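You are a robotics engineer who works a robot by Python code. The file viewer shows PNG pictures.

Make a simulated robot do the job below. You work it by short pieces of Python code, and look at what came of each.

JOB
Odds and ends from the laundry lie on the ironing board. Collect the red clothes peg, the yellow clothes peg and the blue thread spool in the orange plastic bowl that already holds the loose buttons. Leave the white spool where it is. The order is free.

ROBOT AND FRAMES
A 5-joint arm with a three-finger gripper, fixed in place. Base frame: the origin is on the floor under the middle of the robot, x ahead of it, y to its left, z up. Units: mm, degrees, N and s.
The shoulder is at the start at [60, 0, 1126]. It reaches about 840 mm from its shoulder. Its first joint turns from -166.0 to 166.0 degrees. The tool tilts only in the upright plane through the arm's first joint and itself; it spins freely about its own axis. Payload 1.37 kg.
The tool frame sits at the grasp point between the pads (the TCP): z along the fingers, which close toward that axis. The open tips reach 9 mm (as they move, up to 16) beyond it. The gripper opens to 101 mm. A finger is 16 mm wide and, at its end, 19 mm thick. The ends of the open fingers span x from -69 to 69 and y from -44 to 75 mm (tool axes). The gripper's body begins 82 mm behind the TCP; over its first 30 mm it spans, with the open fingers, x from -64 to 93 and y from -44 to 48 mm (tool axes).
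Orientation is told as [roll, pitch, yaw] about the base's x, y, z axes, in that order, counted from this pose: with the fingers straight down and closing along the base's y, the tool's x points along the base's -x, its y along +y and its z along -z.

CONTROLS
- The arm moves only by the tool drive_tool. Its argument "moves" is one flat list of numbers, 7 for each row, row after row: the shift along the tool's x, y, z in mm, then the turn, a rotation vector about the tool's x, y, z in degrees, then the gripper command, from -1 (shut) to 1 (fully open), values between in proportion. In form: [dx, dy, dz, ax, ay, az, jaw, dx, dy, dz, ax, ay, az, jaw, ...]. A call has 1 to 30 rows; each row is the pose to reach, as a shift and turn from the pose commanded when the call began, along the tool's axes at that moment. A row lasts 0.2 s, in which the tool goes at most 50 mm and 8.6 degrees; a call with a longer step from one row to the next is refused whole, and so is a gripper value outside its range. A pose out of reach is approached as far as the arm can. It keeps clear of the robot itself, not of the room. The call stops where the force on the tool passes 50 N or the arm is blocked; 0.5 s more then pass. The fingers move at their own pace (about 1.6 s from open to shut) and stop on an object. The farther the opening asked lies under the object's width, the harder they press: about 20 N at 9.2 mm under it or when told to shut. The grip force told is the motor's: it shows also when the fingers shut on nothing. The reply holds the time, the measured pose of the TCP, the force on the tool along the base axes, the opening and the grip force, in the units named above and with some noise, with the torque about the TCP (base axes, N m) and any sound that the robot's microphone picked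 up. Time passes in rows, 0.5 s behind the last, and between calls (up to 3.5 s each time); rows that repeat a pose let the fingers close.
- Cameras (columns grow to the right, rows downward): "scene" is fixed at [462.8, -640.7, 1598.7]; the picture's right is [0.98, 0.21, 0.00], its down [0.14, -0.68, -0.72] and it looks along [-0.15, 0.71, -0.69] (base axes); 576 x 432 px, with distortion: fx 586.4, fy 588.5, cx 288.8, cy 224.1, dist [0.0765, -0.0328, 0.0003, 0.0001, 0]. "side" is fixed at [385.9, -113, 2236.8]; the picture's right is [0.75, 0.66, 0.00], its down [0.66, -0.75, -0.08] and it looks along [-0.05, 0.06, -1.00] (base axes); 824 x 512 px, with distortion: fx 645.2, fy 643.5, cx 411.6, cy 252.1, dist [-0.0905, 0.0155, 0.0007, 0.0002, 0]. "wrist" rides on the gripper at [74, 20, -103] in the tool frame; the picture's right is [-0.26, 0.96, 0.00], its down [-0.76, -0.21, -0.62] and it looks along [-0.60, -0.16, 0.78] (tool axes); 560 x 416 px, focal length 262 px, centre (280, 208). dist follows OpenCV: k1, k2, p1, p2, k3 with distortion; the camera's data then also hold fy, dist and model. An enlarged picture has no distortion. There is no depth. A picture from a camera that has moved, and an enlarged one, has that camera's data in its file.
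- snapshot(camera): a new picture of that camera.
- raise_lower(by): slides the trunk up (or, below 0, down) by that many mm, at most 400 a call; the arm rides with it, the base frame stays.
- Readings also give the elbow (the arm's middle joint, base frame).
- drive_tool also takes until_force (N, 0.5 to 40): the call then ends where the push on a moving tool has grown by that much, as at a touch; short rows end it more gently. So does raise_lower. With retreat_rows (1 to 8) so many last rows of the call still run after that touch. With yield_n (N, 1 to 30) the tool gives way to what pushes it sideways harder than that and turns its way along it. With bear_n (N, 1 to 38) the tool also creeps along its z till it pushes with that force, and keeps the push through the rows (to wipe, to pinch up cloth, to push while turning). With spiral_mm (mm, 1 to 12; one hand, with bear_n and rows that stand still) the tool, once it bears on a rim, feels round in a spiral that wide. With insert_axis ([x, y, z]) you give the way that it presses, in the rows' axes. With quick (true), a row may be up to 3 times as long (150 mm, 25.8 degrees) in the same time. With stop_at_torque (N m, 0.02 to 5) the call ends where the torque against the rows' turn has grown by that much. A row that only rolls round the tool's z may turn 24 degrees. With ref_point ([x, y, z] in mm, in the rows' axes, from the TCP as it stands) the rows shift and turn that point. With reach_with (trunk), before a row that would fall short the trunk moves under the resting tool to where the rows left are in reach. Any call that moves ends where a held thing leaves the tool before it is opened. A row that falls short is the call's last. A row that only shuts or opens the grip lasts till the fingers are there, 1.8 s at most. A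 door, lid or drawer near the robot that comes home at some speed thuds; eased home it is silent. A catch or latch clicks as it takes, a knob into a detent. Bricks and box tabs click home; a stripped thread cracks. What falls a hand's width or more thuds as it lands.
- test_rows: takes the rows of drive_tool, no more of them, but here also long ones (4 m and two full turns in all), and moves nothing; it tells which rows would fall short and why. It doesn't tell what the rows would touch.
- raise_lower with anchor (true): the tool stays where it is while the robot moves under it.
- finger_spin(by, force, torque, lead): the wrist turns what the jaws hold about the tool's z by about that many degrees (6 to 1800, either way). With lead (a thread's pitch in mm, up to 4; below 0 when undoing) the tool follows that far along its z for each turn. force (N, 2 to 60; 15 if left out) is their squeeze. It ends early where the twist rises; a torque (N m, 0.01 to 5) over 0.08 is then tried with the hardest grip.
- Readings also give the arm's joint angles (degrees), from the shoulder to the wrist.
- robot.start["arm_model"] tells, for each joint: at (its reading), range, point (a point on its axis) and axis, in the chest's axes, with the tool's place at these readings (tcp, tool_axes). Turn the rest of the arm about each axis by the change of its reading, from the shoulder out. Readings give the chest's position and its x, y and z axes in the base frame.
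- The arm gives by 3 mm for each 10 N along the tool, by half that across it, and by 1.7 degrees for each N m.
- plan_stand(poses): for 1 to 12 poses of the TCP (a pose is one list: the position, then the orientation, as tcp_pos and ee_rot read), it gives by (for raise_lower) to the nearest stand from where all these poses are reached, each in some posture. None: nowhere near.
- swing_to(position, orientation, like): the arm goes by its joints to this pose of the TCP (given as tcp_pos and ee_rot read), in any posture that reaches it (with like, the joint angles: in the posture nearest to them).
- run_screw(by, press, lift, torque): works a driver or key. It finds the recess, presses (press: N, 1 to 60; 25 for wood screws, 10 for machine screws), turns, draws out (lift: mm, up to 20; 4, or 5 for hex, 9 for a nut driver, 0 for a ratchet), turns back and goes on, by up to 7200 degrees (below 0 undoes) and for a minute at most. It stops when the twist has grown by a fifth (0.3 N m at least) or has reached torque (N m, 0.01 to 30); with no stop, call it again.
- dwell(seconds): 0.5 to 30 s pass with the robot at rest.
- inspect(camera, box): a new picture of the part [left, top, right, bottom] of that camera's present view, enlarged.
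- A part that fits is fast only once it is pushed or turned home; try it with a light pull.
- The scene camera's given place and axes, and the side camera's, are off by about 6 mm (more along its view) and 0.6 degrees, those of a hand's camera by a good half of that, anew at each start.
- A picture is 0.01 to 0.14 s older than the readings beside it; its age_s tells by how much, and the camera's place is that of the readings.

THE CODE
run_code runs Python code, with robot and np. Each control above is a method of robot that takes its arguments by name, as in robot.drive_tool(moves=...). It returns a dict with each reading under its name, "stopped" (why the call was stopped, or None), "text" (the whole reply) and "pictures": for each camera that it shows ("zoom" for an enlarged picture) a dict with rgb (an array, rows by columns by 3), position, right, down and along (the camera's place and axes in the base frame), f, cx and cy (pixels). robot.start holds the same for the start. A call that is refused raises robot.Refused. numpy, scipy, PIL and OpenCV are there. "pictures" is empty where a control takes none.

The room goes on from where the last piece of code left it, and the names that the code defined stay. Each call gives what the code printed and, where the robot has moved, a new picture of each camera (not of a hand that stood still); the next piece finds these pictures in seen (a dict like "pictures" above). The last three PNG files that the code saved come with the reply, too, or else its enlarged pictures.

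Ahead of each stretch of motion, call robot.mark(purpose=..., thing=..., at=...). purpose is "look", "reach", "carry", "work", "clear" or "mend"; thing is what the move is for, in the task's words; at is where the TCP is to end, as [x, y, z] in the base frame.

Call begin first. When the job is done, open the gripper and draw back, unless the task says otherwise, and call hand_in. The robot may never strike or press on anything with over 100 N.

Request:
begin()

```text
The code runs in /workdir/runs/start0.
clock: 0.0
tcp_pos: [330.9, -75.0, 1286.9]
ee_rot: [0.0, -0.1, 0.0]
force: [0.3, -0.2, 0.3]
ft_torque: [-0.02, 0.02, 0.02]
grip_width: 98.5
grip_force: 0.1
joint angles: [15.6, -2.3, 0.0, 88.4, 0.0, 93.9, -15.6]
elbow: [81.6, -3.8, 1464.1]
trunk travel left (down, up): [-525.0, 65.0]
chest position: [-1.0, 1.1, 1130.8]
chest axes: [[1.0, 0.0, 0.0006], [0.0, 1.0, -0.0006], [-0.0006, 0.0006, 1.0]]
at 0 s; pictures: scene, wrist, side
```

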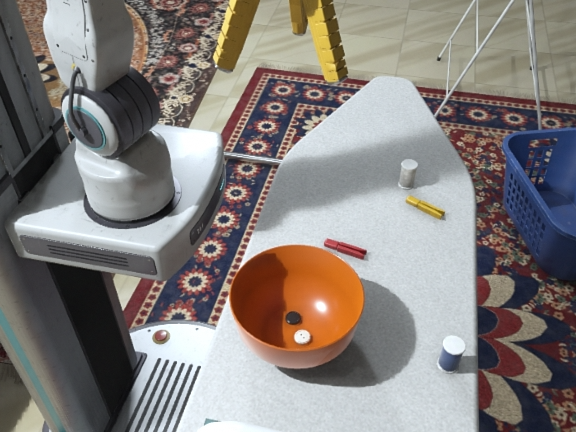

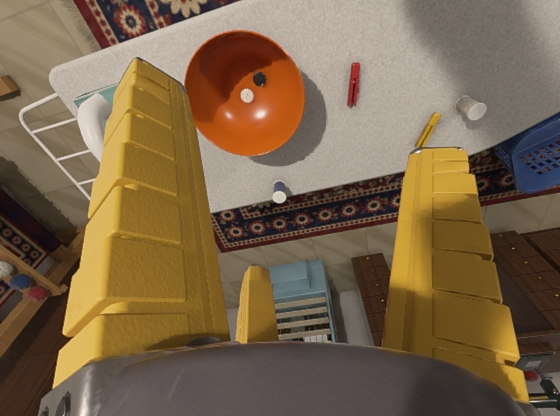

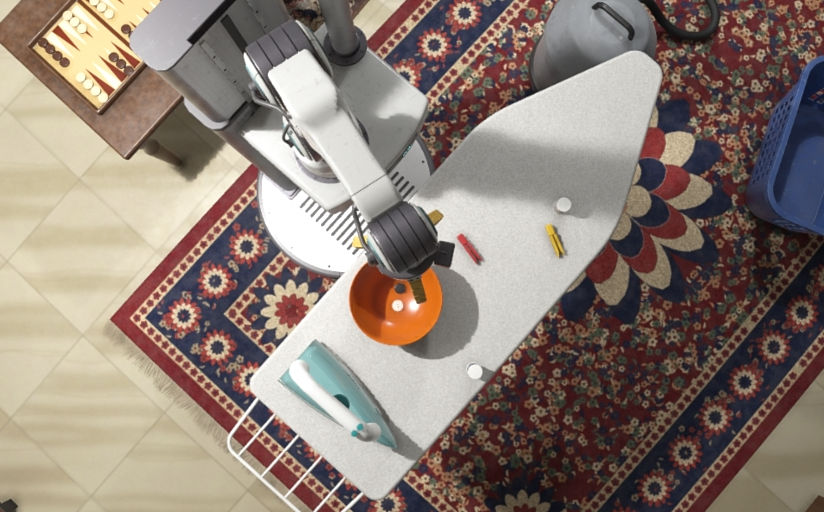

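```python
import pprint
s=robot.start
for k,v in s.items():
    if k not in('pictures',): print(k, v)
for c,p in s['pictures'].items():
    print(c,{k:v for k,v in p.items() if k!='rgb'})
z1=robot.inspect(camera='scene',box=[300,140,480,275])
z2=robot.inspect(camera='side',box=[440,180,600,280])
z3=robot.inspect(camera='wrist',box=[330,40,510,175])
for z in (z1,z2,z3):
    print({k:v for k,v in z['pictures']['zoom'].items() if k!='rgb'}, z['pictures']['zoom']['rgb'].shape)
```

```text
stopped None
text clock: 0.0
tcp_pos: [330.9, -75.0, 1286.9]
ee_rot: [0.0, -0.1, 0.0]
force: [0.3, -0.2, 0.3]
ft_torque: [-0.02, 0.02, 0.02]
grip_width: 98.5
grip_force: 0.1
joint angles: [15.6, -2.3, 0.0, 88.4, 0.0, 93.9, -15.6]
elbow: [81.6, -3.8, 1464.1]
trunk travel left (down, up): [-525.0, 65.0]
chest position: [-1.0, 1.1, 1130.8]
chest axes: [[1.0, 0.0, 0.0006], [0.0, 1.0, -0.0006], [-0.0006, 0.0006, 1.0]]
clock 0.0
tcp_pos [330.9, -75.0, 1286.9]
ee_rot [0.0, -0.1, 0.0]
force [0.3, -0.2, 0.3]
ft_torque [-0.02, 0.02, 0.02]
grip_width 98.5
grip_force 0.1
joint angles [15.6, -2.3, 0.0, 88.4, 0.0, 93.9, -15.6]
elbow [81.6, -3.8, 1464.1]
trunk travel left (down, up) [-525.0, 65.0]
chest position [-1.0, 1.1, 1130.8]
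chest axes [[1.0, 0.0, 0.0006], [0.0, 1.0, -0.0006], [-0.0006, 0.0006, 1.0]]
arm_model {'at': [15.59, -2.32, 0.0, 88.41, 0.0, 93.91, -15.59], 'range': [[-164.0, 164.0], [-84.0, 118.0], [0.0, 0.0], [2.0, 147.0], [0.0, 0.0], [-115.0, 115.0], [-172.0, 172.0]], 'point': [[60.6, -0.5, -161.3], [60.7, -0.6, -5.0], [56.8, 0.4, 96.3], [81.4, -6.5, 333.9], [160.1, -28.5, 374.5], [332.1, -76.5, 386.6], [332.1, -76.5, 316.6]], 'axis': [[-0.0006, 0.0006, -1.0], [0.2688, 0.9632, 0.0004], [0.0, 0.0, 0.0], [0.2688, 0.9632, 0.0004], [0.0, 0.0, 0.0], [0.2688, 0.9632, 0.0004], [-0.0007, 0.0006, -1.0]], 'slides': [False, False, False, False, False, False, False], 'tcp': [332.0, -76.4, 151.7], 'tool_axes': [[-1.0, 0.0, 0.0007], [0.0, 1.0, 0.0006], [-0.0007, 0.0006, -1.0]]}
scene {'position': array([ 462.8, -640.7, 1598.7]), 'right': array([0.9778, 0.2096, 0.    ]), 'down': array([ 0.1448, -0.6753, -0.7232]), 'along': array([-0.1516,  0.7071, -0.6907]), 'f': 586.4, 'cx': 288.8, 'cy': 224.1, 'fy': 588.5, 'dist': array([ 0.0765, -0.0328,  0.0003,  0.0001,  0.    ]), 'model': 'radial', 'age_s': 0.051}
wrist {'position': array([ 257.6,  -54.1, 1389.8]), 'right': array([2.629e-01, 9.648e-01, 2.000e-04]), 'down': array([ 0.7565, -0.2064,  0.6206]), 'along': array([ 0.5988, -0.163 , -0.7841]), 'f': 261.5, 'cx': 280.0, 'cy': 208.0, 'age_s': 0.048}
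side {'position': array([ 385.9, -113. , 2236.8]), 'right': array([0.7488, 0.6628, 0.    ]), 'down': array([ 0.6609, -0.7467, -0.0751]), 'along': array([-0.0498,  0.0563, -0.9972]), 'f': 645.2, 'cx': 411.6, 'cy': 252.1, 'fy': 643.5, 'dist': array([-0.0905,  0.0155,  0.0007,  0.0002,  0.    ]), 'model': 'radial', 'age_s': 0.08}
{'position': array([ 462.8, -640.7, 1598.7]), 'right': array([0.9778, 0.2096, 0.    ]), 'down': array([ 0.1448, -0.6753, -0.7232]), 'along': array([-0.1516,  0.7071, -0.6907]), 'f': 1892.2, 'cx': -36.3, 'cy': 270.8, 'age_s': 0.051} (435, 576, 3)
{'position': array([ 385.9, -113. , 2236.8]), 'right': array([0.7488, 0.6628, 0.    ]), 'down': array([ 0.6609, -0.7467, -0.0751]), 'along': array([-0.0498,  0.0563, -0.9972]), 'f': 3259.8, 'cx': -140.0, 'cy': 368.7, 'age_s': 0.08} (511, 824, 3)
{'position': array([ 257.6,  -54.1, 1389.8]), 'right': array([2.629e-01, 9.648e-01, 2.000e-04]), 'down': array([ 0.7565, -0.2064,  0.6206]), 'along': array([ 0.5988, -0.163 , -0.7841]), 'f': 805.7, 'cx': -151.4, 'cy': 517.7, 'age_s': 0.048} (416, 560, 3)
at 0 s; pictures: 002_zoom.png, 003_zoom.png, 004_zoom.png
```

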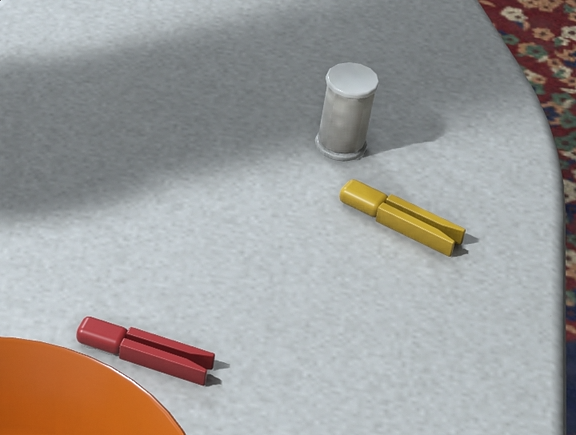

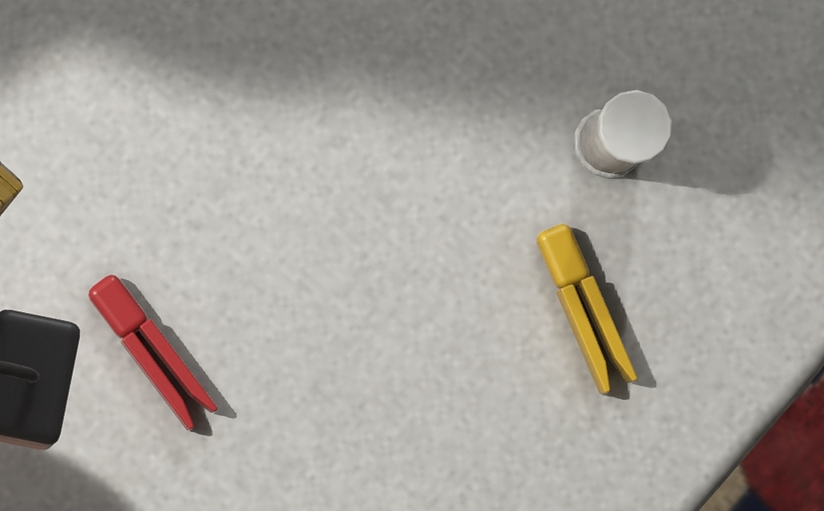

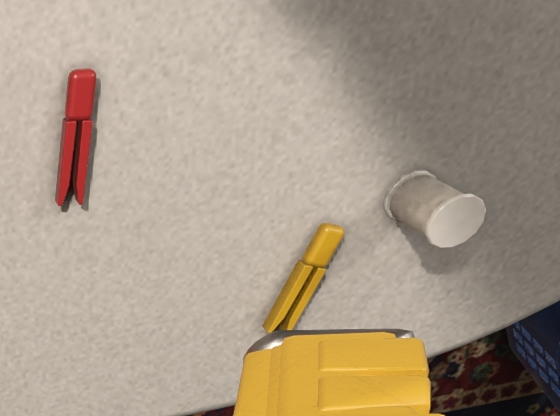

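```python
Z=lambda z:z['pictures']['zoom']
z4=robot.inspect(camera='scene',box=[400,315,500,390])
z5=robot.inspect(camera='side',box=[340,255,540,395])
z6=robot.inspect(camera='wrist',box=[235,160,329,230])
for z in (z4,z5,z6):
    print({k:v for k,v in z['pictures']['zoom'].items() if k!='rgb'}, z['pictures']['zoom']['rgb'].shape)
```

```text
{'position': array([ 462.8, -640.7, 1598.7]), 'right': array([0.9778, 0.2096, 0.    ]), 'down': array([ 0.1448, -0.6753, -0.7232]), 'along': array([-0.1516,  0.7071, -0.6907]), 'f': 3423.8, 'cx': -643.9, 'cy': -522.4, 'age_s': 0.051} (435, 576, 3)
{'position': array([ 385.9, -113. , 2236.8]), 'right': array([0.7488, 0.6628, 0.    ]), 'down': array([ 0.6609, -0.7467, -0.0751]), 'along': array([-0.0498,  0.0563, -0.9972]), 'f': 2330.1, 'cx': 308.3, 'cy': -10.4, 'age_s': 0.08} (511, 824, 3)
{'position': array([ 257.6,  -54.1, 1389.8]), 'right': array([2.629e-01, 9.648e-01, 2.000e-04]), 'down': array([ 0.7565, -0.2064,  0.6206]), 'along': array([ 0.5988, -0.163 , -0.7841]), 'f': 1553.8, 'cx': 268.1, 'cy': 285.3, 'age_s': 0.048} (416, 560, 3)
at 0 s; pictures: 005_zoom.png, 006_zoom.png, 007_zoom.png
```

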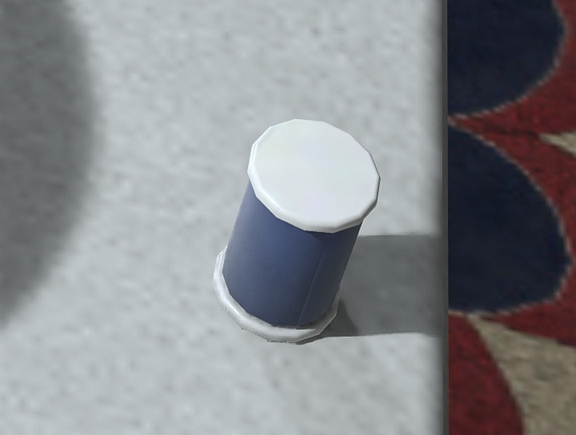

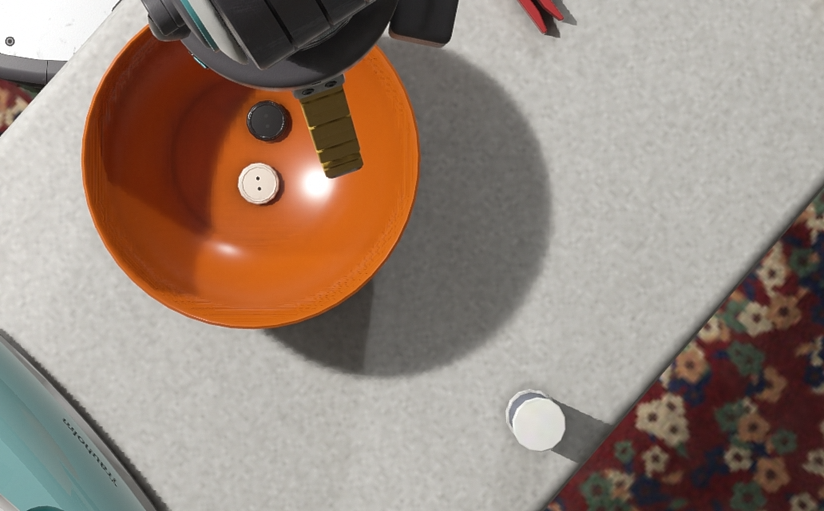

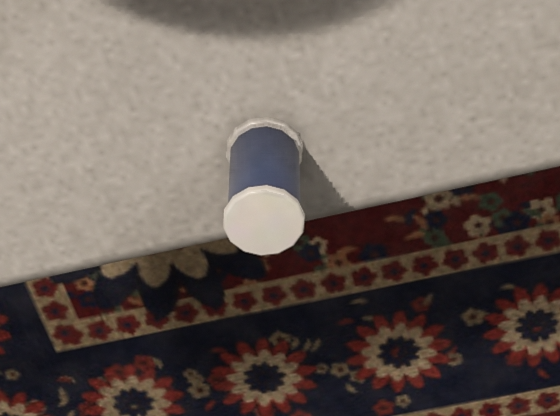

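```python
import cv2
from scipy.spatial.transform import Rotation as Rot
def ray(p,u,v):
    if 'dist' in p and p.get('dist') is not None:
        K=np.array([[p['f'],0,p['cx']],[0,p.get('fy',p['f']),p['cy']],[0,0,1]])
        x,y=cv2.undistortPoints(np.array([[[u,v]]],float),K,np.array(p['dist'],float))[0,0]
    else:
        x=(u-p['cx'])/p['f'];y=(v-p['cy'])/p['f']
    d=np.array(p['along'])+x*np.array(p['right'])+y*np.array(p['down'])
    return np.array(p['position'],float),d/np.linalg.norm(d)
def tri(*rs):
    A=np.zeros((3,3));b=np.zeros(3)
    for o,d in rs:
        M=np.eye(3)-np.outer(d,d);A+=M;b+=M@o
    X=np.linalg.solve(A,b)
    return X,[round(float(np.linalg.norm(np.cross(X-o,d))),1) for o,d in rs]
def onz(r,z):
    o,d=r;return o+d*(z-o[2])/d[2]
def proj(p,X):
    d=np.array(X,float)-p['position'];c=np.array([d@p['right'],d@p['down'],d@p['along']])
    if 'dist' in p:
        K=np.array([[p['f'],0,p['cx']],[0,p.get('fy',p['f']),p['cy']],[0,0,1]])
        return cv2.projectPoints(c[None],np.zeros(3),np.zeros(3),K,np.array(p['dist'],float))[0][0,0]
    return np.array([p['cx']+p['f']*c[0]/c[2],p['cy']+p['f']*c[1]/c[2]])
np.set_printoptions(precision=1,suppress=True)
P=robot.start['pictures']
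pts={
'white top':[(Z(z1),352,79),(Z(z2),635,126),(Z(z3),457,220)],
'yel head':[(Z(z1),363,194),(Z(z2),563,253),(Z(z3),324,246)],
'yel tipA':[(Z(z1),454,244),(Z(z2),604,392),(Z(z3),267,330)],
'red head':[(Z(z1),101,330),(Z(z2),117,304),(Z(z3),81,95)],
'red tipA':[(Z(z1),206,372),(Z(z2),190,429),(Z(z3),59,206)],
'red tipB':[(Z(z1),214,355),(Z(z2),214,410),(Z(z3),80,206)],
'blue top':[(Z(z4),314,173),(Z(z5),539,424),(Z(z6),264,220)],
'wbutton':[(P['scene'],302.5,336.5),(Z(z5),258,183),(P['wrist'],247.5,95.5)],
'bbutton':[(P['scene'],292,317),(Z(z5),266,120),(P['wrist'],260,79)],
}
for k,v in pts.items():
    rs=[ray(*a) for a in v]
    print(k,*tri(*rs),'| sc-si',tri(rs[0],rs[1]),'sc-wr',tri(rs[0],rs[2]),'si-wr',tri(rs[1],rs[2]))
```

```text
white top [494.4 240.8 930.5] [6.1, 4.6, 3.6] | sc-si (array([494.9, 241.6, 932.7]), [5.0, 5.0]) sc-wr (array([497. , 241. , 929.6]), [4.4, 4.4]) si-wr (array([491.8, 240.4, 928.5]), [2.7, 2.7])
yel head [510.  190.1 890.2] [5.5, 5.3, 4.4] | sc-si (array([510.2, 192.8, 890.3]), [4.9, 4.9]) sc-wr (array([512. , 187.6, 891.4]), [4.1, 4.1]) si-wr (array([507.5, 189.5, 888.8]), [3.9, 3.9])
yel tipA [560.4 157.7 890.8] [6.3, 5.2, 4.1] | sc-si (array([561. , 159.6, 891.8]), [5.4, 5.4]) sc-wr (array([563. , 156.7, 890.5]), [4.6, 4.6]) si-wr (array([557. , 156.7, 890.7]), [3.4, 3.4])
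red head [383.5  50.4 893.5] [4.4, 4.1, 4.6] | sc-si (array([384. ,  54.1, 891.4]), [3.4, 3.4]) sc-wr (array([384.7,  47.1, 896.4]), [3.8, 3.8]) si-wr (array([381.7,  50.3, 890. ]), [3.8, 3.8])
red tipA [440.5  31.5 894.1] [4.5, 4.2, 4.1] | sc-si (array([441.1,  34.9, 892.1]), [3.7, 3.7]) sc-wr (array([441.9,  29. , 895.8]), [3.6, 3.6]) si-wr (array([437.8,  30.7, 896.3]), [3.4, 3.4])
red tipB [443.1  43.7 895. ] [4.5, 4.7, 4.1] | sc-si (array([443.5,  47.3, 892.5]), [3.9, 3.9]) sc-wr (array([444.6,  40.9, 896.8]), [3.4, 3.4]) si-wr (array([440.1,  42.7, 898.3]), [3.7, 3.7])
blue top [ 579.5 -139.3  930.6] [4.0, 5.0, 3.8] | sc-si (array([ 580.9, -135.6,  925.3]), [3.6, 3.6]) sc-wr (array([ 581.1, -142. ,  931.3]), [2.7, 2.7]) si-wr (array([ 574.4, -138.4,  938.2]), [3.3, 3.3])
wbutton [ 373.  -142.8  891.6] [3.4, 3.6, 3.5] | sc-si (array([ 373.4, -139.5,  886.5]), [2.4, 2.4]) sc-wr (array([ 374. , -144.9,  892.9]), [2.8, 2.8]) si-wr (array([ 369.8, -141.5,  905.7]), [2.4, 2.4])
bbutton [ 352.  -112.6  892.7] [2.4, 3.3, 3.1] | sc-si (array([ 352. , -109.4,  888. ]), [1.7, 1.7]) sc-wr (array([ 352.9, -114.7,  894.3]), [2.0, 2.0]) si-wr (array([ 349.7, -111.7,  907.7]), [2.4, 2.4])
at 0 s; pictures: none, as the robot has not moved
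```

```python
z7=robot.inspect(camera='scene',box=[200,230,400,380])
z8=robot.inspect(camera='wrist',box=[160,20,350,161])
z9=robot.inspect(camera='scene',box=[200,0,360,120])
```

```text
at 0 s; pictures: 008_zoom.png, 009_zoom.png, 010_zoom.png
```

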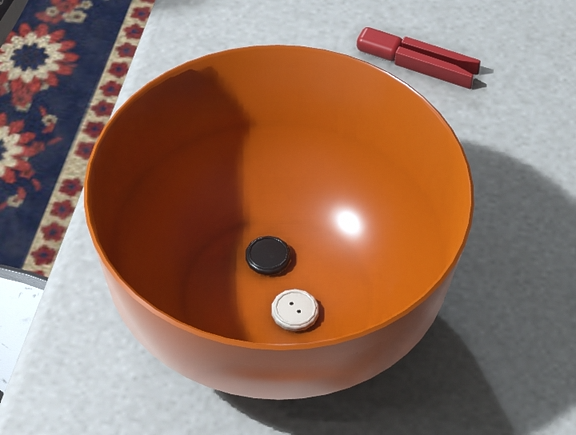

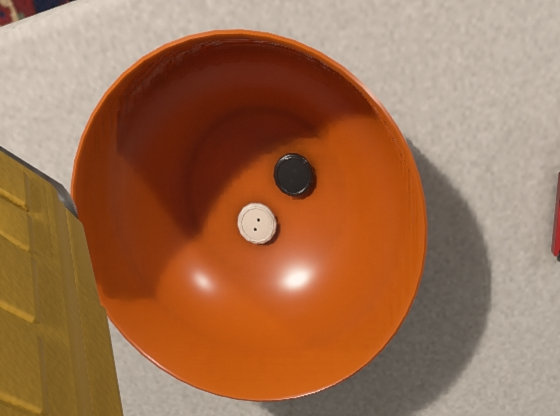

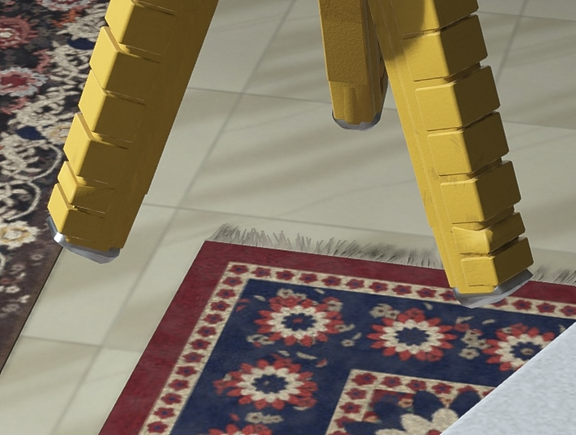

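```python
from scipy.optimize import least_squares
def orange_contour(p):
    hsv=cv2.cvtColor(np.ascontiguousarray(p['rgb']).astype(np.uint8),cv2.COLOR_RGB2HSV)
    m=((hsv[...,0]<17)&(hsv[...,0]>2)&(hsv[...,1]>150)).astype(np.uint8)
    m=cv2.morphologyEx(m,cv2.MORPH_OPEN,np.ones((5,5),np.uint8))
    cs,_=cv2.findContours(m,cv2.RETR_EXTERNAL,cv2.CHAIN_APPROX_NONE)
    return max(cs,key=cv2.contourArea)[:,0,:].astype(float)
c5=orange_contour(Z(z5)); c5=c5[c5[:,1]>100][::25]
c8=orange_contour(Z(z8)); c8=c8[c8[:,0]>120][::30]
c7=np.array([[85,195],[100,135],[150,82],[220,52],[280,44],[350,54],[420,92],[462,145],[473,200],[457,262],[410,313],[350,341],[290,349],[220,343],[150,313],[100,255]],float)
camid=lambda p: 0 if abs(p['position'][2]-1598.7)<1 else (1 if p['position'][2]>2000 else 2)
def corr(p,d):
    q=dict(p);R=Rot.from_rotvec(np.radians(d[3:])).as_matrix()
    q['position']=np.array(p['position'])+d[:3]
    for k in('right','down','along'):q[k]=R@np.array(p[k])
    return q
names=list(pts)
X0=np.array([tri(*[ray(*a) for a in pts[k]])[0] for k in names])
def res(x):
    D=x[:18].reshape(3,6);B=x[18:22];X=x[22:].reshape(-1,3);r=[]
    for i,(sp,sa) in enumerate([(5,.45),(5,.45),(2.5,.25)]):
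        r+=list(D[i,:3]/sp)+list(D[i,3:]/sa)
    for k,Xk in zip(names,X):
        for p,u,v in pts[k]:
            o,d=ray(corr(p,D[camid(p)]),u,v);r+=list(np.cross(Xk-o,d)/0.7)
    for p,c in((Z(z5),c5),(Z(z8),c8),(Z(z7),c7)):
        q=corr(p,D[camid(p)])
        for u,v in c:
            Y=onz(ray(q,u,v),B[2]);r.append((np.linalg.norm(Y[:2]-B[:2])-B[3])/1.5)
    return np.array(r)
sol=least_squares(res,np.r_[np.zeros(18),[365,-130,975,92],X0.ravel()])
D=sol.x[:18].reshape(3,6)
np.set_printoptions(precision=2)
print(D,sol.cost);print('bowl',sol.x[18:22])
cov=np.linalg.inv(sol.jac.T@sol.jac);sd=np.sqrt(np.diag(cov))
for k,X,s_ in zip(names,sol.x[22:].reshape(-1,3),sd[22:].reshape(-1,3)):print(k,X,s_)
C=lambda p:corr(p,D[camid(p)])
# spool size
bt=sol.x[22:].reshape(-1,3)[names.index('blue top')]
print('dia',np.linalg.norm(onz(ray(C(Z(z4)),248,165),bt[2])-onz(ray(C(Z(z4)),381,182),bt[2])))
for h in (42,46,50,54):
    a=np.linspace(0,2*np.pi,60);pp=np.array([proj(C(Z(z4)),bt+[16*np.cos(t),16*np.sin(t),-h]) for t in a]);print(h,pp.min(0),pp.max(0))
# finger tips
for nm,(u,v),(u2,v2) in [('A(+x tool)',(84,250),(155,72)),('B(+y)',(356,122),(438,152)),('C',(492,292),(256,268))]:
    X,e=tri(ray(C(Z(z9)),u,v),ray(C(P['wrist']),u2,v2));print(nm,X-np.array(robot.start['tcp_pos']),e)
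```

```text
[[ -54.04  143.73   -0.14   -0.93    0.39   -1.27]
 [  24.1    17.7  -172.45   -2.12    2.49   -0.35]
 [   7.48  -40.36   43.15    1.13   -1.81    0.43]] 4860.040806996201
bowl [ 340.27 -149.1  1161.79   59.2 ]
white top [ 445.1   125.26 1110.69] [2.9  3.37 4.34]
yel head [ 455.27   87.38 1083.8 ] [2.92 3.24 4.48]
yel tipA [ 491.24   63.96 1084.51] [3.   3.14 4.42]
red head [ 363.3   -13.46 1090.33] [2.64 2.8  4.31]
red tipA [ 403.93  -26.72 1089.92] [2.69 2.77 4.24]
red tipB [ 405.92  -17.99 1090.22] [2.7  2.8  4.25]
blue top [ 503.08 -148.11 1114.17] [2.85 2.61 3.92]
wbutton [ 354.39 -150.62 1092.09] [2.58 2.56 4.13]
bbutton [ 339.73 -129.29 1093.51] [2.57 2.56 4.15]
dia 21.713953408919807
42 [196.39 235.43] [382.81 395.31]
46 [192.71 247.88] [378.24 407.48]
50 [189.07 260.22] [373.71 419.54]
54 [185.47 272.44] [369.22 431.48]
A(+x tool) [-53.16 -44.62  84.83] [6.4, 6.4]
B(+y) [-7.42 26.12 75.28] [8.4, 8.4]
C [ 32.23 -48.4   78.17] [10.0, 10.0]
at 0 s; pictures: none, as the robot has not moved
```

```python
def keep(p,c,B):
    return np.array([q for q in c if abs(np.linalg.norm(onz(ray(p,*q),B[2])[:2]-B[:2])-B[3])<9])
for p,c in((Z(z5),c5),(Z(z8),c8),(Z(z7),c7)):
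    print([ (int(q[0]),int(q[1]),round(np.linalg.norm(onz(ray(p,*q),975)[:2]-[360,-130]))) for q in c])
```

```text
[(92, 101, 91), (85, 126, 92), (82, 151, 92), (83, 176, 91), (87, 201, 92), (96, 226, 92), (109, 251, 92), (129, 276, 92), (154, 297, 91), (179, 311, 91), (204, 318, 90), (227, 326, 91), (252, 327, 91), (277, 327, 92), (302, 321, 92), (327, 310, 92), (352, 295, 92), (376, 272, 91), (394, 247, 91), (407, 222, 91), (415, 197, 91), (419, 172, 91), (419, 147, 91), (415, 122, 90), (346, 104, 59), (353, 129, 57), (360, 154, 59), (347, 174, 52), (335, 197, 50), (312, 215, 45), (289, 202, 32), (267, 203, 26), (242, 197, 22), (240, 172, 10), (263, 162, 7), (286, 167, 19), (309, 150, 31), (308, 128, 34), (300, 103, 39)]
[(219, 30, 90), (189, 36, 91), (159, 48, 92), (129, 68, 93), (141, 349, 96), (169, 373, 97), (199, 388, 96), (229, 397, 95), (259, 400, 93), (288, 396, 91), (318, 388, 89), (348, 377, 89), (378, 353, 88), (401, 323, 86), (416, 293, 85), (423, 263, 84), (426, 233, 84), (424, 203, 84), (418, 173, 84), (405, 143, 83), (386, 113, 84), (358, 84, 84), (330, 59, 86), (300, 43, 87), (270, 34, 88), (240, 30, 89)]
[(85, 195, 88), (100, 135, 87), (150, 82, 86), (220, 52, 87), (280, 44, 89), (350, 54, 92), (420, 92, 94), (462, 145, 96), (473, 200, 97), (457, 262, 99), (410, 313, 100), (350, 341, 99), (290, 349, 97), (220, 343, 96), (150, 313, 95), (100, 255, 90)]
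at 0 s; pictures: none, as the robot has not moved
```

```python
c5=c5[:24]
sol=least_squares(res,np.r_[np.zeros(18),[365,-130,975,92],X0.ravel()],loss='soft_l1',f_scale=3)
D=sol.x[:18].reshape(3,6)
print(D,sol.cost);print('bowl',sol.x[18:22])
cov=np.linalg.inv(sol.jac.T@sol.jac);sd=np.sqrt(np.diag(cov))
for k,X,s_ in zip(names,sol.x[22:].reshape(-1,3),sd[22:].reshape(-1,3)):print(k,X,s_)
bt=sol.x[22:].reshape(-1,3)[names.index('blue top')]
print('dia',np.linalg.norm(onz(ray(C(Z(z4)),248,165),bt[2])-onz(ray(C(Z(z4)),381,182),bt[2])))
for h in (42,46,50,54):
    a=np.linspace(0,2*np.pi,60);pp=np.array([proj(C(Z(z4)),bt+[16*np.cos(t),16*np.sin(t),-h]) for t in a]);print(h,pp.min(0),pp.max(0))
for nm,(u,v),(u2,v2) in [('A(+x tool)',(84,250),(155,72)),('B(+y)',(356,122),(438,152)),('C',(492,292),(256,268))]:
    X,e=tri(ray(C(Z(z9)),u,v),ray(C(P['wrist']),u2,v2));print(nm,X-np.array(robot.start['tcp_pos']),e)
for nm,L in dict(red=[(102,281),(190,429),(214,410),(123,338),(150,320),(90,293),(116,277)],yel=[(551,227),(604,392),(633,381),(559,289),(594,277),(538,237),(569,228)]).items():
    print(nm,[onz(ray(C(Z(z2)),*q),893)[:2] for q in L])
```

```text
[[-2.8   2.33 -4.59 -0.27 -0.2   0.44]
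 [-0.49 -2.66  2.66 -0.27 -0.09 -0.15]
 [ 0.81  0.08  0.44 -0.22  0.06 -0.02]] 12.112237968342093
bowl [ 361.32 -139.2   972.91   91.44]
white top [492.33 233.81 930.42] [3.34 3.95 5.11]
yel head [508.01 183.28 890.33] [3.37 3.8  5.31]
yel tipA [558.2  150.98 891.39] [3.45 3.68 5.24]
red head [382.59  44.72 891.72] [3.02 3.22 5.04]
red tipA [439.45  25.71 893.32] [3.07 3.18 4.96]
red tipB [442.01  37.84 894.17] [3.08 3.21 4.98]
blue top [ 578.13 -144.66  931.7 ] [3.22 2.97 4.57]
wbutton [ 372.6  -148.51  890.03] [2.94 2.9  4.79]
bbutton [ 351.61 -118.24  890.65] [2.93 2.91 4.83]
dia 30.07060207303175
42 [212.67 217.53] [349.08 332.97]
46 [209.74 226.9 ] [345.67 342.21]
50 [206.83 236.21] [342.28 351.39]
54 [203.93 245.46] [338.92 360.51]
A(+x tool) [-62.15 -30.96  -8.57] [2.5, 2.5]
B(+y) [  0.72  77.73 -12.6 ] [1.7, 1.7]
C [ 60.16 -31.11  -8.11] [2.0, 2.0]
red [array([371.72,  47.97]), array([439.4 ,  25.67]), array([441.69,  38.17]), array([393.83,  35.84]), array([397.31,  48.87]), array([371.27,  40.92]), array([374.98,  53.07])]
yel [array([496.85, 188.1 ]), array([557.88, 150.38]), array([563.93, 161.78]), array([516.13, 170.63]), array([523.77, 184.02]), array([495.51, 181.36]), array([502.72, 192.72])]
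at 0 s; pictures: none, as the robot has not moved
```

```python
R0=np.diag([-1.,1,-1])
Ry=lambda yaw:Rot.from_euler('z',yaw,degrees=True).as_matrix()@R0
cmd=dict(p=np.array(robot.start['tcp_pos'],float),yaw=0.,jaw=1.)
jw=lambda w:float(np.clip(2*w/101-1,-1,1))
def bez(ctrl,n=400):
    c=np.array(ctrl,float);t=np.linspace(0,1,n)[:,None,None];q=np.repeat(c[None],n,0)
    while q.shape[1]>1:q=q[:,:-1]*(1-t)+q[:,1:]*t
    return q[:,0]
def plan(ctrl,yaw=None,jaw=None,vmax=42,jaw_span=(0,1),yaw_span=(0,1),nmin=3,curve=None):
    c=bez([cmd['p']]+list(ctrl)) if curve is None else curve
    s=np.r_[0,np.cumsum(np.linalg.norm(np.diff(c,axis=0),axis=1))];L=s[-1]
    yaw=cmd['yaw'] if yaw is None else yaw;jaw=cmd['jaw'] if jaw is None else jaw
    n=max(nmin,int(np.ceil(1.5*L/vmax)),int(np.ceil(1.5*abs(yaw-cmd['yaw'])/7/(yaw_span[1]-yaw_span[0]))))
    out=[];f=lambda u,sp:np.clip((u-sp[0])/(sp[1]-sp[0]),0,1)
    for i in range(1,n+1):
        t=i/n;u=3*t*t-2*t**3
        p=np.array([np.interp(u*L,s,c[:,k]) for k in range(3)])
        out.append((p,cmd['yaw']+(yaw-cmd['yaw'])*f(u,yaw_span),cmd['jaw']+(jaw-cmd['jaw'])*f(u,jaw_span)))
    return out
def rows(pl):
    R=Ry(cmd['yaw']);m=[]
    for p,y,j in pl:m+=list(R.T@(p-cmd['p']))+[0,0,-(y-cmd['yaw']),j]
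    return [float(x) for x in m]
def show(r):print({k:r.get(k) for k in('stopped','clock','tcp_pos','ee_rot','force','grip_width','grip_force')},[l for l in r['text'].split('\n') if 'sound' in l.lower() or 'heard' in l.lower()])
def go(pl,**kw):
    r=robot.drive_tool(moves=rows(pl),**kw);show(r)
    cmd.update(p=np.array(pl[-1][0],float),yaw=pl[-1][1],jaw=pl[-1][2])
    if r['stopped']:cmd['p']=np.array(r['tcp_pos'],float)
    return r
print(robot.plan_stand(poses=[[405,35,900,0,0,-13],[527,167,900,0,0,-27],[578,-145,910,0,0,0],[361,-139,920,0,0,0],[578,-145,1030,0,0,0]])['text'])
tgt=[404,35,965]
pl=plan([[404,35,1120],tgt],yaw=-13,jaw=jw(48),jaw_span=(0,.7),yaw_span=(0,.8))
t=robot.test_rows(moves=rows(pl));print(len(pl),t['text'])
```

```text
by: 0.0
13 every row is in reach
at 0 s; pictures: scene, wrist, side
```

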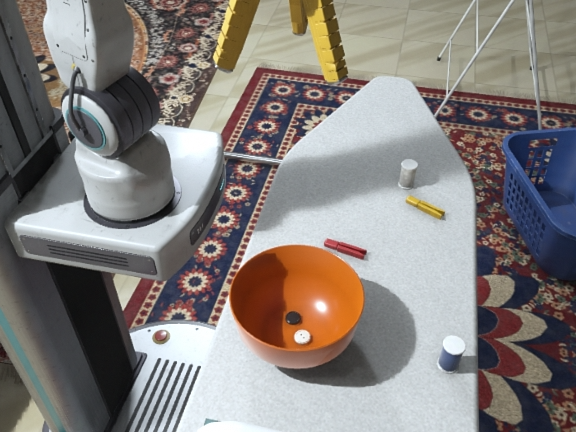

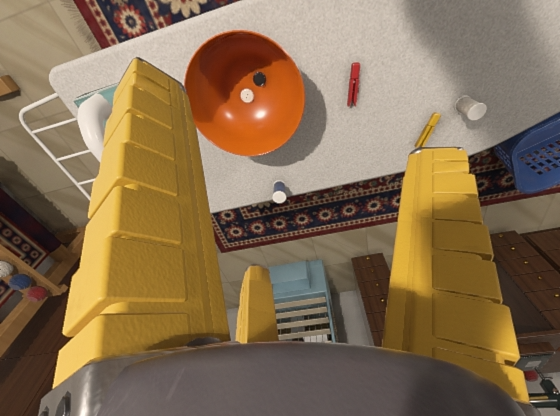

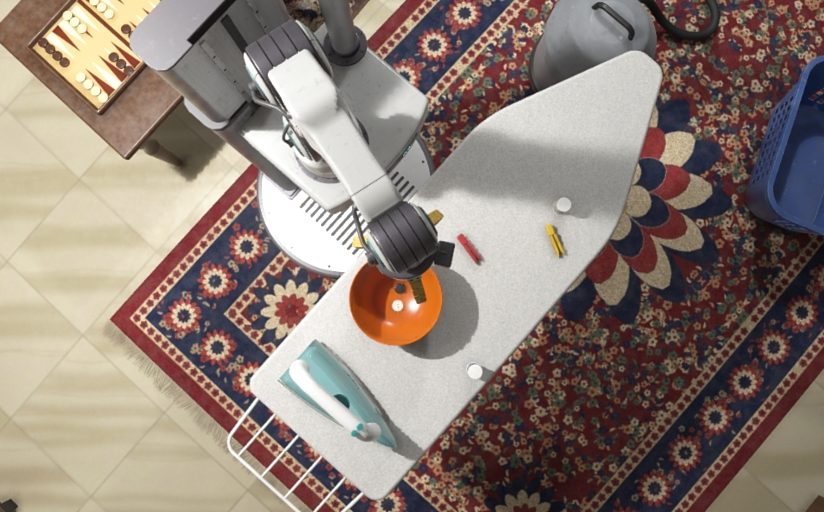

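```python
tgt=[404,35,950]
pl=plan([[404,35,1120],tgt],yaw=-13,jaw=jw(48),jaw_span=(0,.7),yaw_span=(0,.8))
robot.mark(purpose='reach',thing='red clothes peg',at=[404,35,901])
r=go(pl)
print(r['text'])
```

```text
{'stopped': None, 'clock': 3.8, 'tcp_pos': [402.8, 33.5, 949.2], 'ee_rot': [-0.2, 0.2, -13.2], 'force': [0.1, 0.5, -1.4], 'grip_width': 48.0, 'grip_force': 3.4} []
clock: 3.8
tcp_pos: [402.8, 33.5, 949.2]
ee_rot: [-0.2, 0.2, -13.2]
force: [0.1, 0.5, -1.4]
ft_torque: [-0.05, 0.01, -0.04]
grip_width: 48.0
grip_force: 3.4
joint angles: [-5.5, 30.1, 0.0, 124.0, 0.0, 26.1, 18.7]
elbow: [257.8, 20.2, 1401.0]
joints allow a turn about the tool's z of: [150.0, -190.0]
trunk travel left (down, up): [-525.0, 65.0]
chest position: [0.4, 1.1, 1130.7]
chest axes: [[1.0, 0.0, 0.0001], [0.0, 1.0, -0.0008], [-0.0001, 0.0008, 1.0]]
at 4 s; pictures: scene, wrist, side
```

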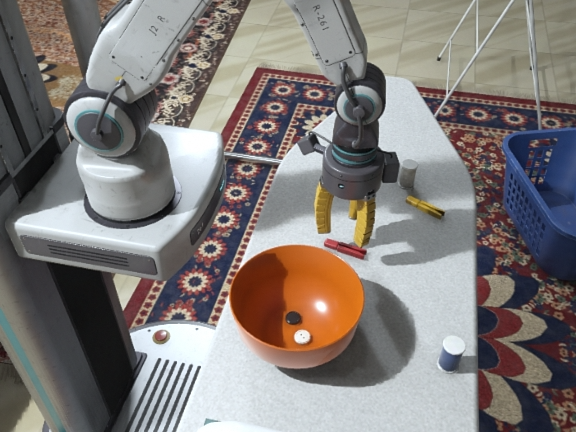

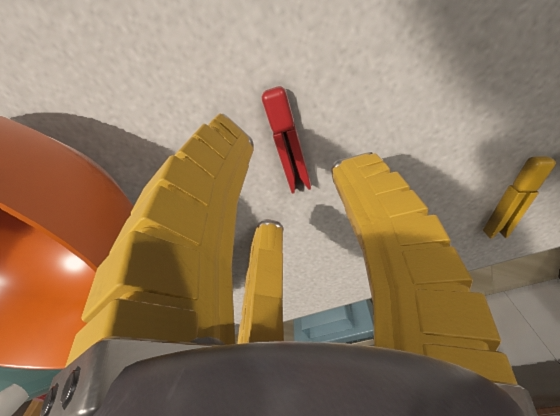

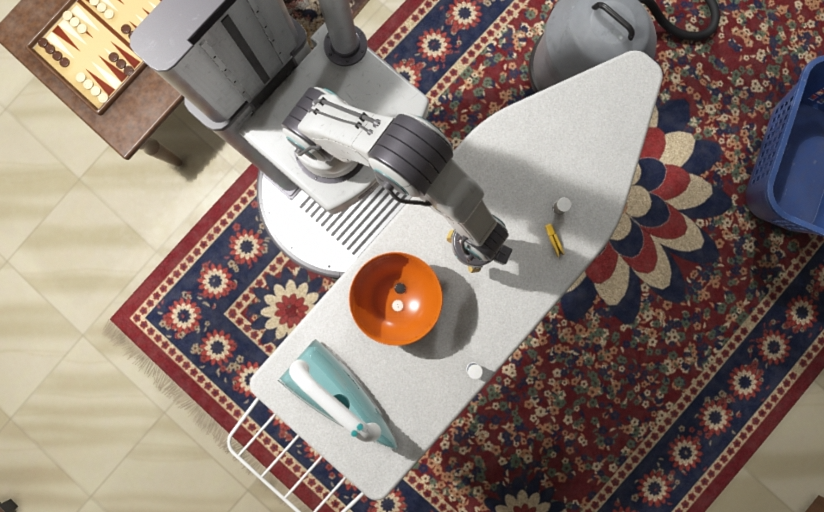

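```python
W1=seen['wrist'];r1=r
z10=robot.inspect(camera='wrist',box=[170,70,400,241])
z11=robot.inspect(camera='scene',box=[290,180,400,270])
z12=robot.inspect(camera='wrist',box=[420,145,560,249])
```

```text
at 4 s; pictures: 016_zoom.png, 017_zoom.png, 018_zoom.png
```

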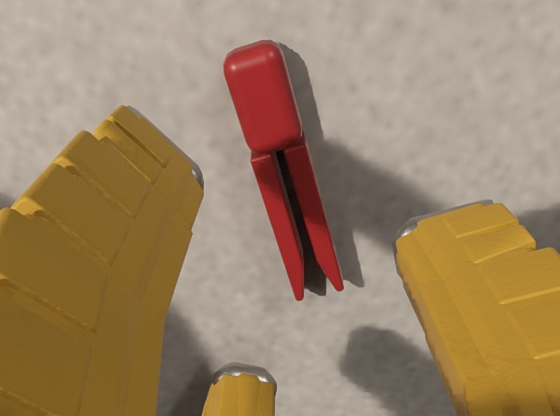

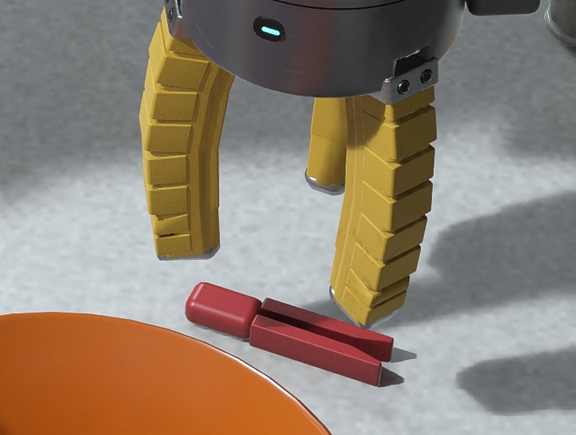

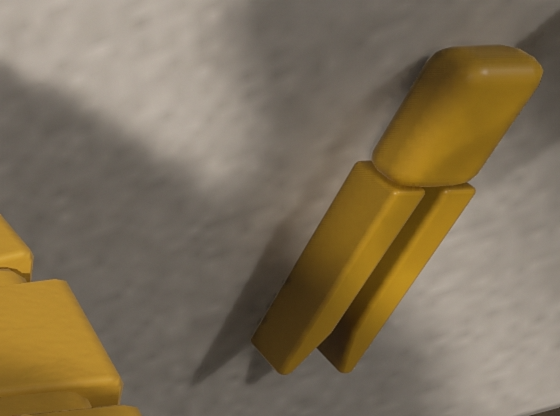

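```python
def corr(p,d):
    q=dict(p)
    if camid(p)==2:
        A=np.array([p['right'],p['down'],p['along']]).T;d=np.r_[A@d[:3],A@d[3:]]
    R=Rot.from_rotvec(np.radians(d[3:])).as_matrix()
    q['position']=np.array(p['position'])+d[:3]
    for k in('right','down','along'):q[k]=R@np.array(p[k])
    return q
pts['red tipA']+=[(Z(z10),300,299),(Z(z11),380,366)]
pts['red tipB']+=[(Z(z10),340,290),(Z(z11),392,340)]
pts['red head']+=[(Z(z10),264,100),(Z(z11),228,301)]
pts['yel tipA']+=[(Z(z12),286,374)]
pts['yel tipA bot']=[(Z(z1),452,255),(Z(z12),253,342)]
pts['yel tipB']=[(Z(z1),464,232),(Z(z2),633,381),(Z(z12),346,372)]
pts['red legA']=[(Z(z2),124,338),(Z(z3),64,122),(Z(z10),252,158),(Z(z11),252,322)]
pts['red legB']=[(Z(z2),149,320),(Z(z3),91,122),(Z(z10),305,145),(Z(z11),266,298)]
pts['yel legB']=[(Z(z2),593,277),(Z(z1),391,196),(Z(z12),474,187)]
def fit():
    global names,X0,sol,D,XX
    names=list(pts);X0=np.array([tri(*[ray(*a) for a in pts[k]])[0] for k in names])
    sol=least_squares(res,np.r_[np.zeros(18),[361,-139,973,92],X0.ravel()],loss='soft_l1',f_scale=3)
    D=sol.x[:18].reshape(3,6);print(D,sol.cost);print('bowl',sol.x[18:22])
    sd=np.sqrt(np.diag(np.linalg.inv(sol.jac.T@sol.jac)))
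    XX=dict(zip(names,sol.x[22:].reshape(-1,3)))
    for k,s_ in zip(names,sd[22:].reshape(-1,3)):print(k,XX[k],s_)
fit()
for nm,(u,v),(u2,v2) in [('A(+x tool)',(212,252),(200,178)),('B(+y)',(324,191),(401,236)),('C',(333,298),(243,368))]:
    X,e=tri(ray(C(Z(z11)),u,v),ray(C(Z(z10)),u2,v2));print(nm,Ry(-13.2).T@(X-np.array(r1['tcp_pos'])),e)
zt=XX['red legA'][2]
print([onz(ray(C(Z(z10)),*q),zt) for q in[(250,56),(225,70),(280,55)]])
o,d=ray(C(Z(z11)),378,386);t=((XX['red tipA'][:2]-o[:2])@d[:2])/(d[:2]@d[:2]);print('red tip bottom',o+t*d)
```

```text
[[-3.3   2.62 -5.34 -0.1  -0.31  0.61]
 [ 0.02 -1.6  -0.74 -0.28 -0.05 -0.05]
 [ 0.61  1.79 -0.48  0.06 -0.15 -0.1 ]] 21.928297459782687
bowl [ 361.03 -138.39  974.8    91.21]
white top [490.59 232.38 935.08] [2.41 2.45 2.91]
yel head [506.32 182.34 894.94] [2.39 2.4  2.95]
yel tipA [556.19 149.97 897.01] [2.39 2.3  2.68]
red head [382.26  44.76 895.3 ] [2.19 2.22 2.83]
red tipA [438.52  25.96 896.4 ] [2.21 2.2  2.69]
red tipB [440.97  38.05 897.18] [2.22 2.21 2.7 ]
blue top [ 577.01 -143.53  934.34] [2.33 2.21 2.86]
wbutton [ 372.32 -147.63  892.2 ] [2.23 2.24 3.13]
bbutton [ 351.35 -117.49  892.87] [2.21 2.25 3.15]
yel tipA bot [557.13 150.03 887.83] [2.48 2.36 2.74]
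yel tipB [561.97 161.04 897.17] [2.42 2.32 2.66]
red legA [393.19  35.12 897.08] [2.19 2.22 2.83]
red legB [396.43  48.45 896.86] [2.2  2.22 2.85]
yel legB [521.67 182.79 896.21] [2.41 2.34 2.71]
A(+x tool) [22.65 -7.45 17.63] [0.5, 0.5]
B(+y) [-0.28 30.73 13.48] [0.9, 0.9]
C [-23.18 -13.01  12.59] [1.9, 1.9]
[array([371.22,  46.94, 897.08]), array([371.12,  40.23, 897.08]), array([374.35,  53.17, 897.08])]
red tip bottom [438.63  25.96 886.39]
at 4 s; pictures: none, as the robot has not moved
```

```python
robot.mark(purpose='reach',thing='red clothes peg',at=[404,34.6,904])
pl=plan([[405,36,904.5]],yaw=-12.5,jaw=jw(40),vmax=14)
r=go(pl,until_force=3)
z13=robot.inspect(camera='scene',box=[295,200,395,280])
```

```text
{'stopped': None, 'clock': 6.0, 'tcp_pos': [403.6, 35.3, 904.1], 'ee_rot': [-0.1, 0.2, -12.7], 'force': [0.0, -0.1, -0.1], 'grip_width': 40.5, 'grip_force': 3.5} []
at 6 s; pictures: scene, wrist, side, 020_zoom.png
```

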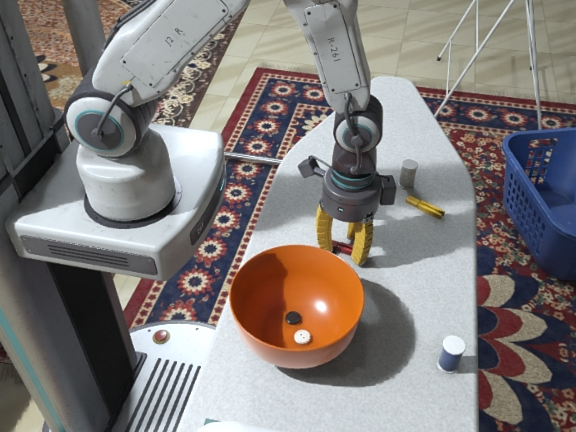

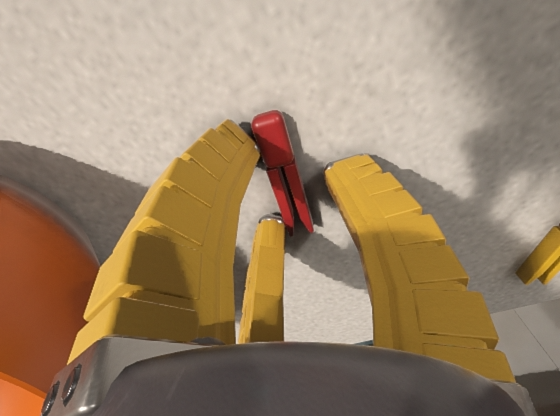

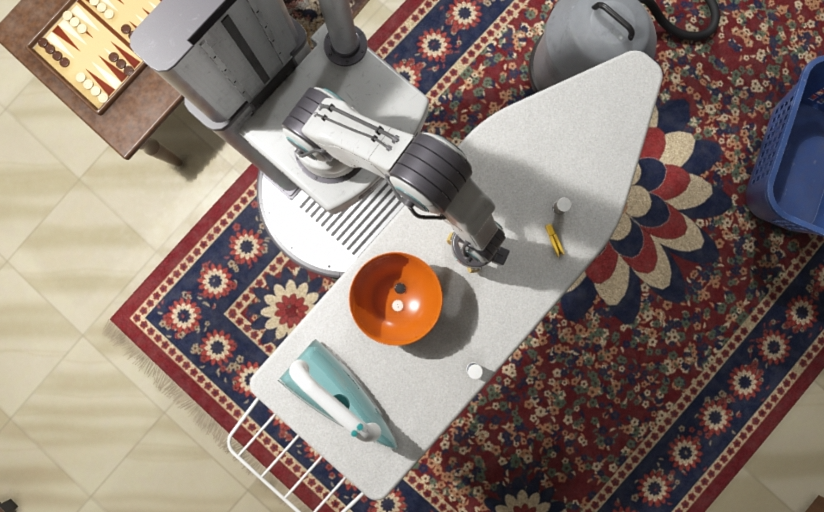

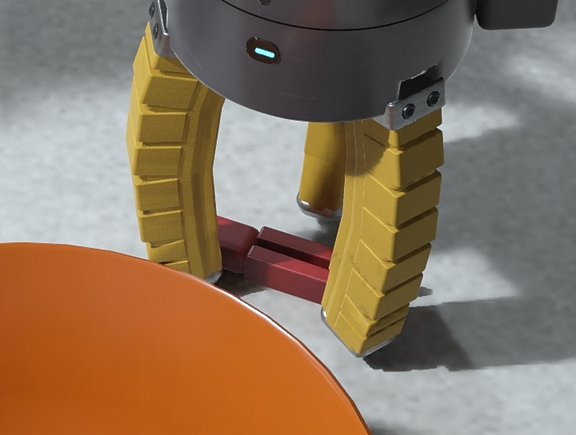

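```python
r=go([(cmd['p'],cmd['yaw'],-1.)])
z13=robot.inspect(camera='scene',box=[295,200,395,280])
z14=robot.inspect(camera='wrist',box=[170,80,400,251])
```

```text
{'stopped': None, 'clock': 7.5, 'tcp_pos': [404.5, 36.4, 906.0], 'ee_rot': [-0.1, 0.1, -12.7], 'force': [-0.7, 1.7, 8.8], 'grip_width': 7.3, 'grip_force': 24.5} []
at 7 s; pictures: scene, wrist, side, 023_zoom.png, 024_zoom.png
```

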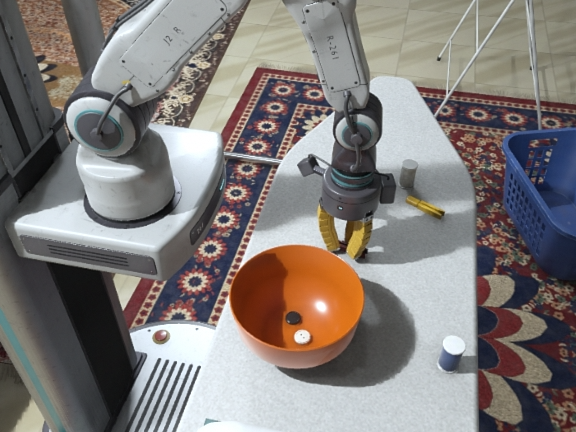

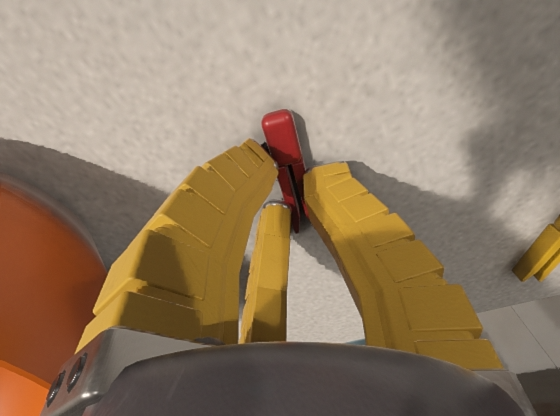

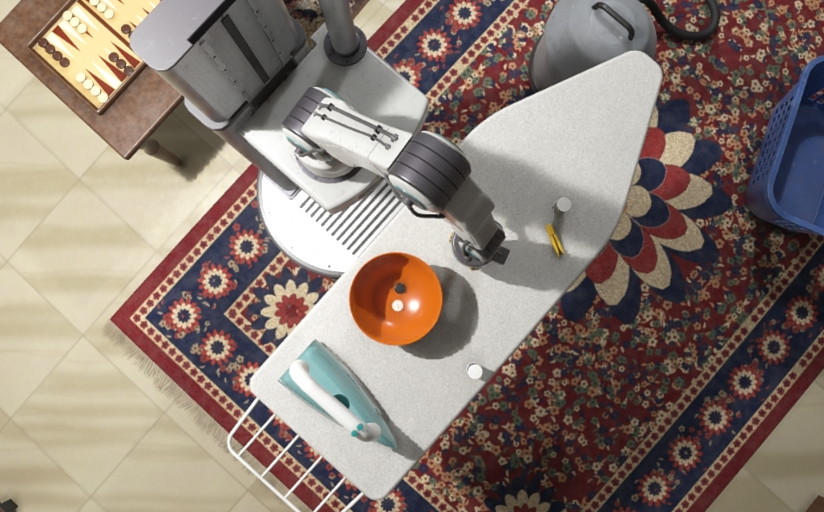

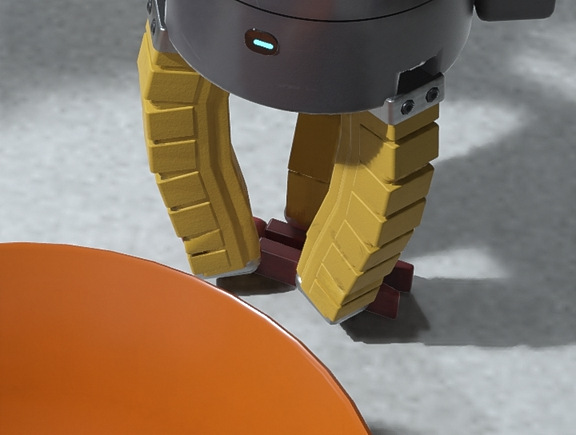

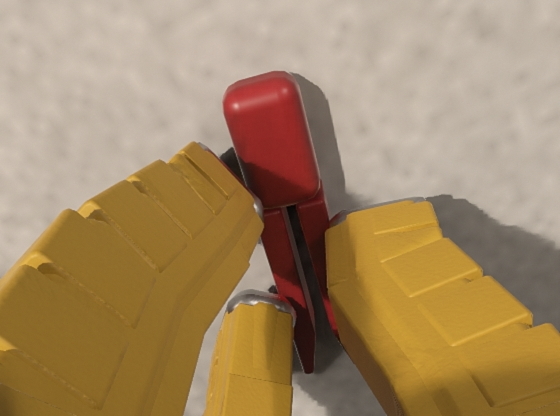

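```python
BC=np.array([361.,-138.4]);RIMZ=975;RIMR=91.3
def rimclear(c,low=20):
    a=np.linspace(0,2*np.pi,180);rim=np.c_[BC[0]+RIMR*np.cos(a),BC[1]+RIMR*np.sin(a)];best=1e9
    for p in c:
        d=np.linalg.norm(rim-p[:2],axis=1).min();h=RIMZ-p[2]
        for rr,lo,hi in((40,-low,20),(50,20,82),(97,82,200)):
            best=min(best,np.hypot(max(d-rr,0),max(lo-h,h-hi,0)))
    return best
n=np.array([0.81,0.585])
q=BC+22*n+[1,0.5]
ctrl=[[405,36,1085],[*q,1090],[*q,935]]
print(rimclear(bez([cmd['p']]+ctrl)),bez([cmd['p']]+ctrl)[:,2].max())
pl=plan(ctrl,yaw=-54,vmax=34,yaw_span=(.15,.85))
t=robot.test_rows(moves=rows(pl));print(len(pl),t['text'])
if rimclear(bez([cmd['p']]+ctrl))>20 and 'every row' in t['text']:
    robot.mark(purpose='carry',thing='red clothes peg',at=[q[0],q[1],914])
    r=go(pl)
```

```text
11.5 1045.914929289984
15 every row is in reach
at 7 s; pictures: scene, wrist, side
```

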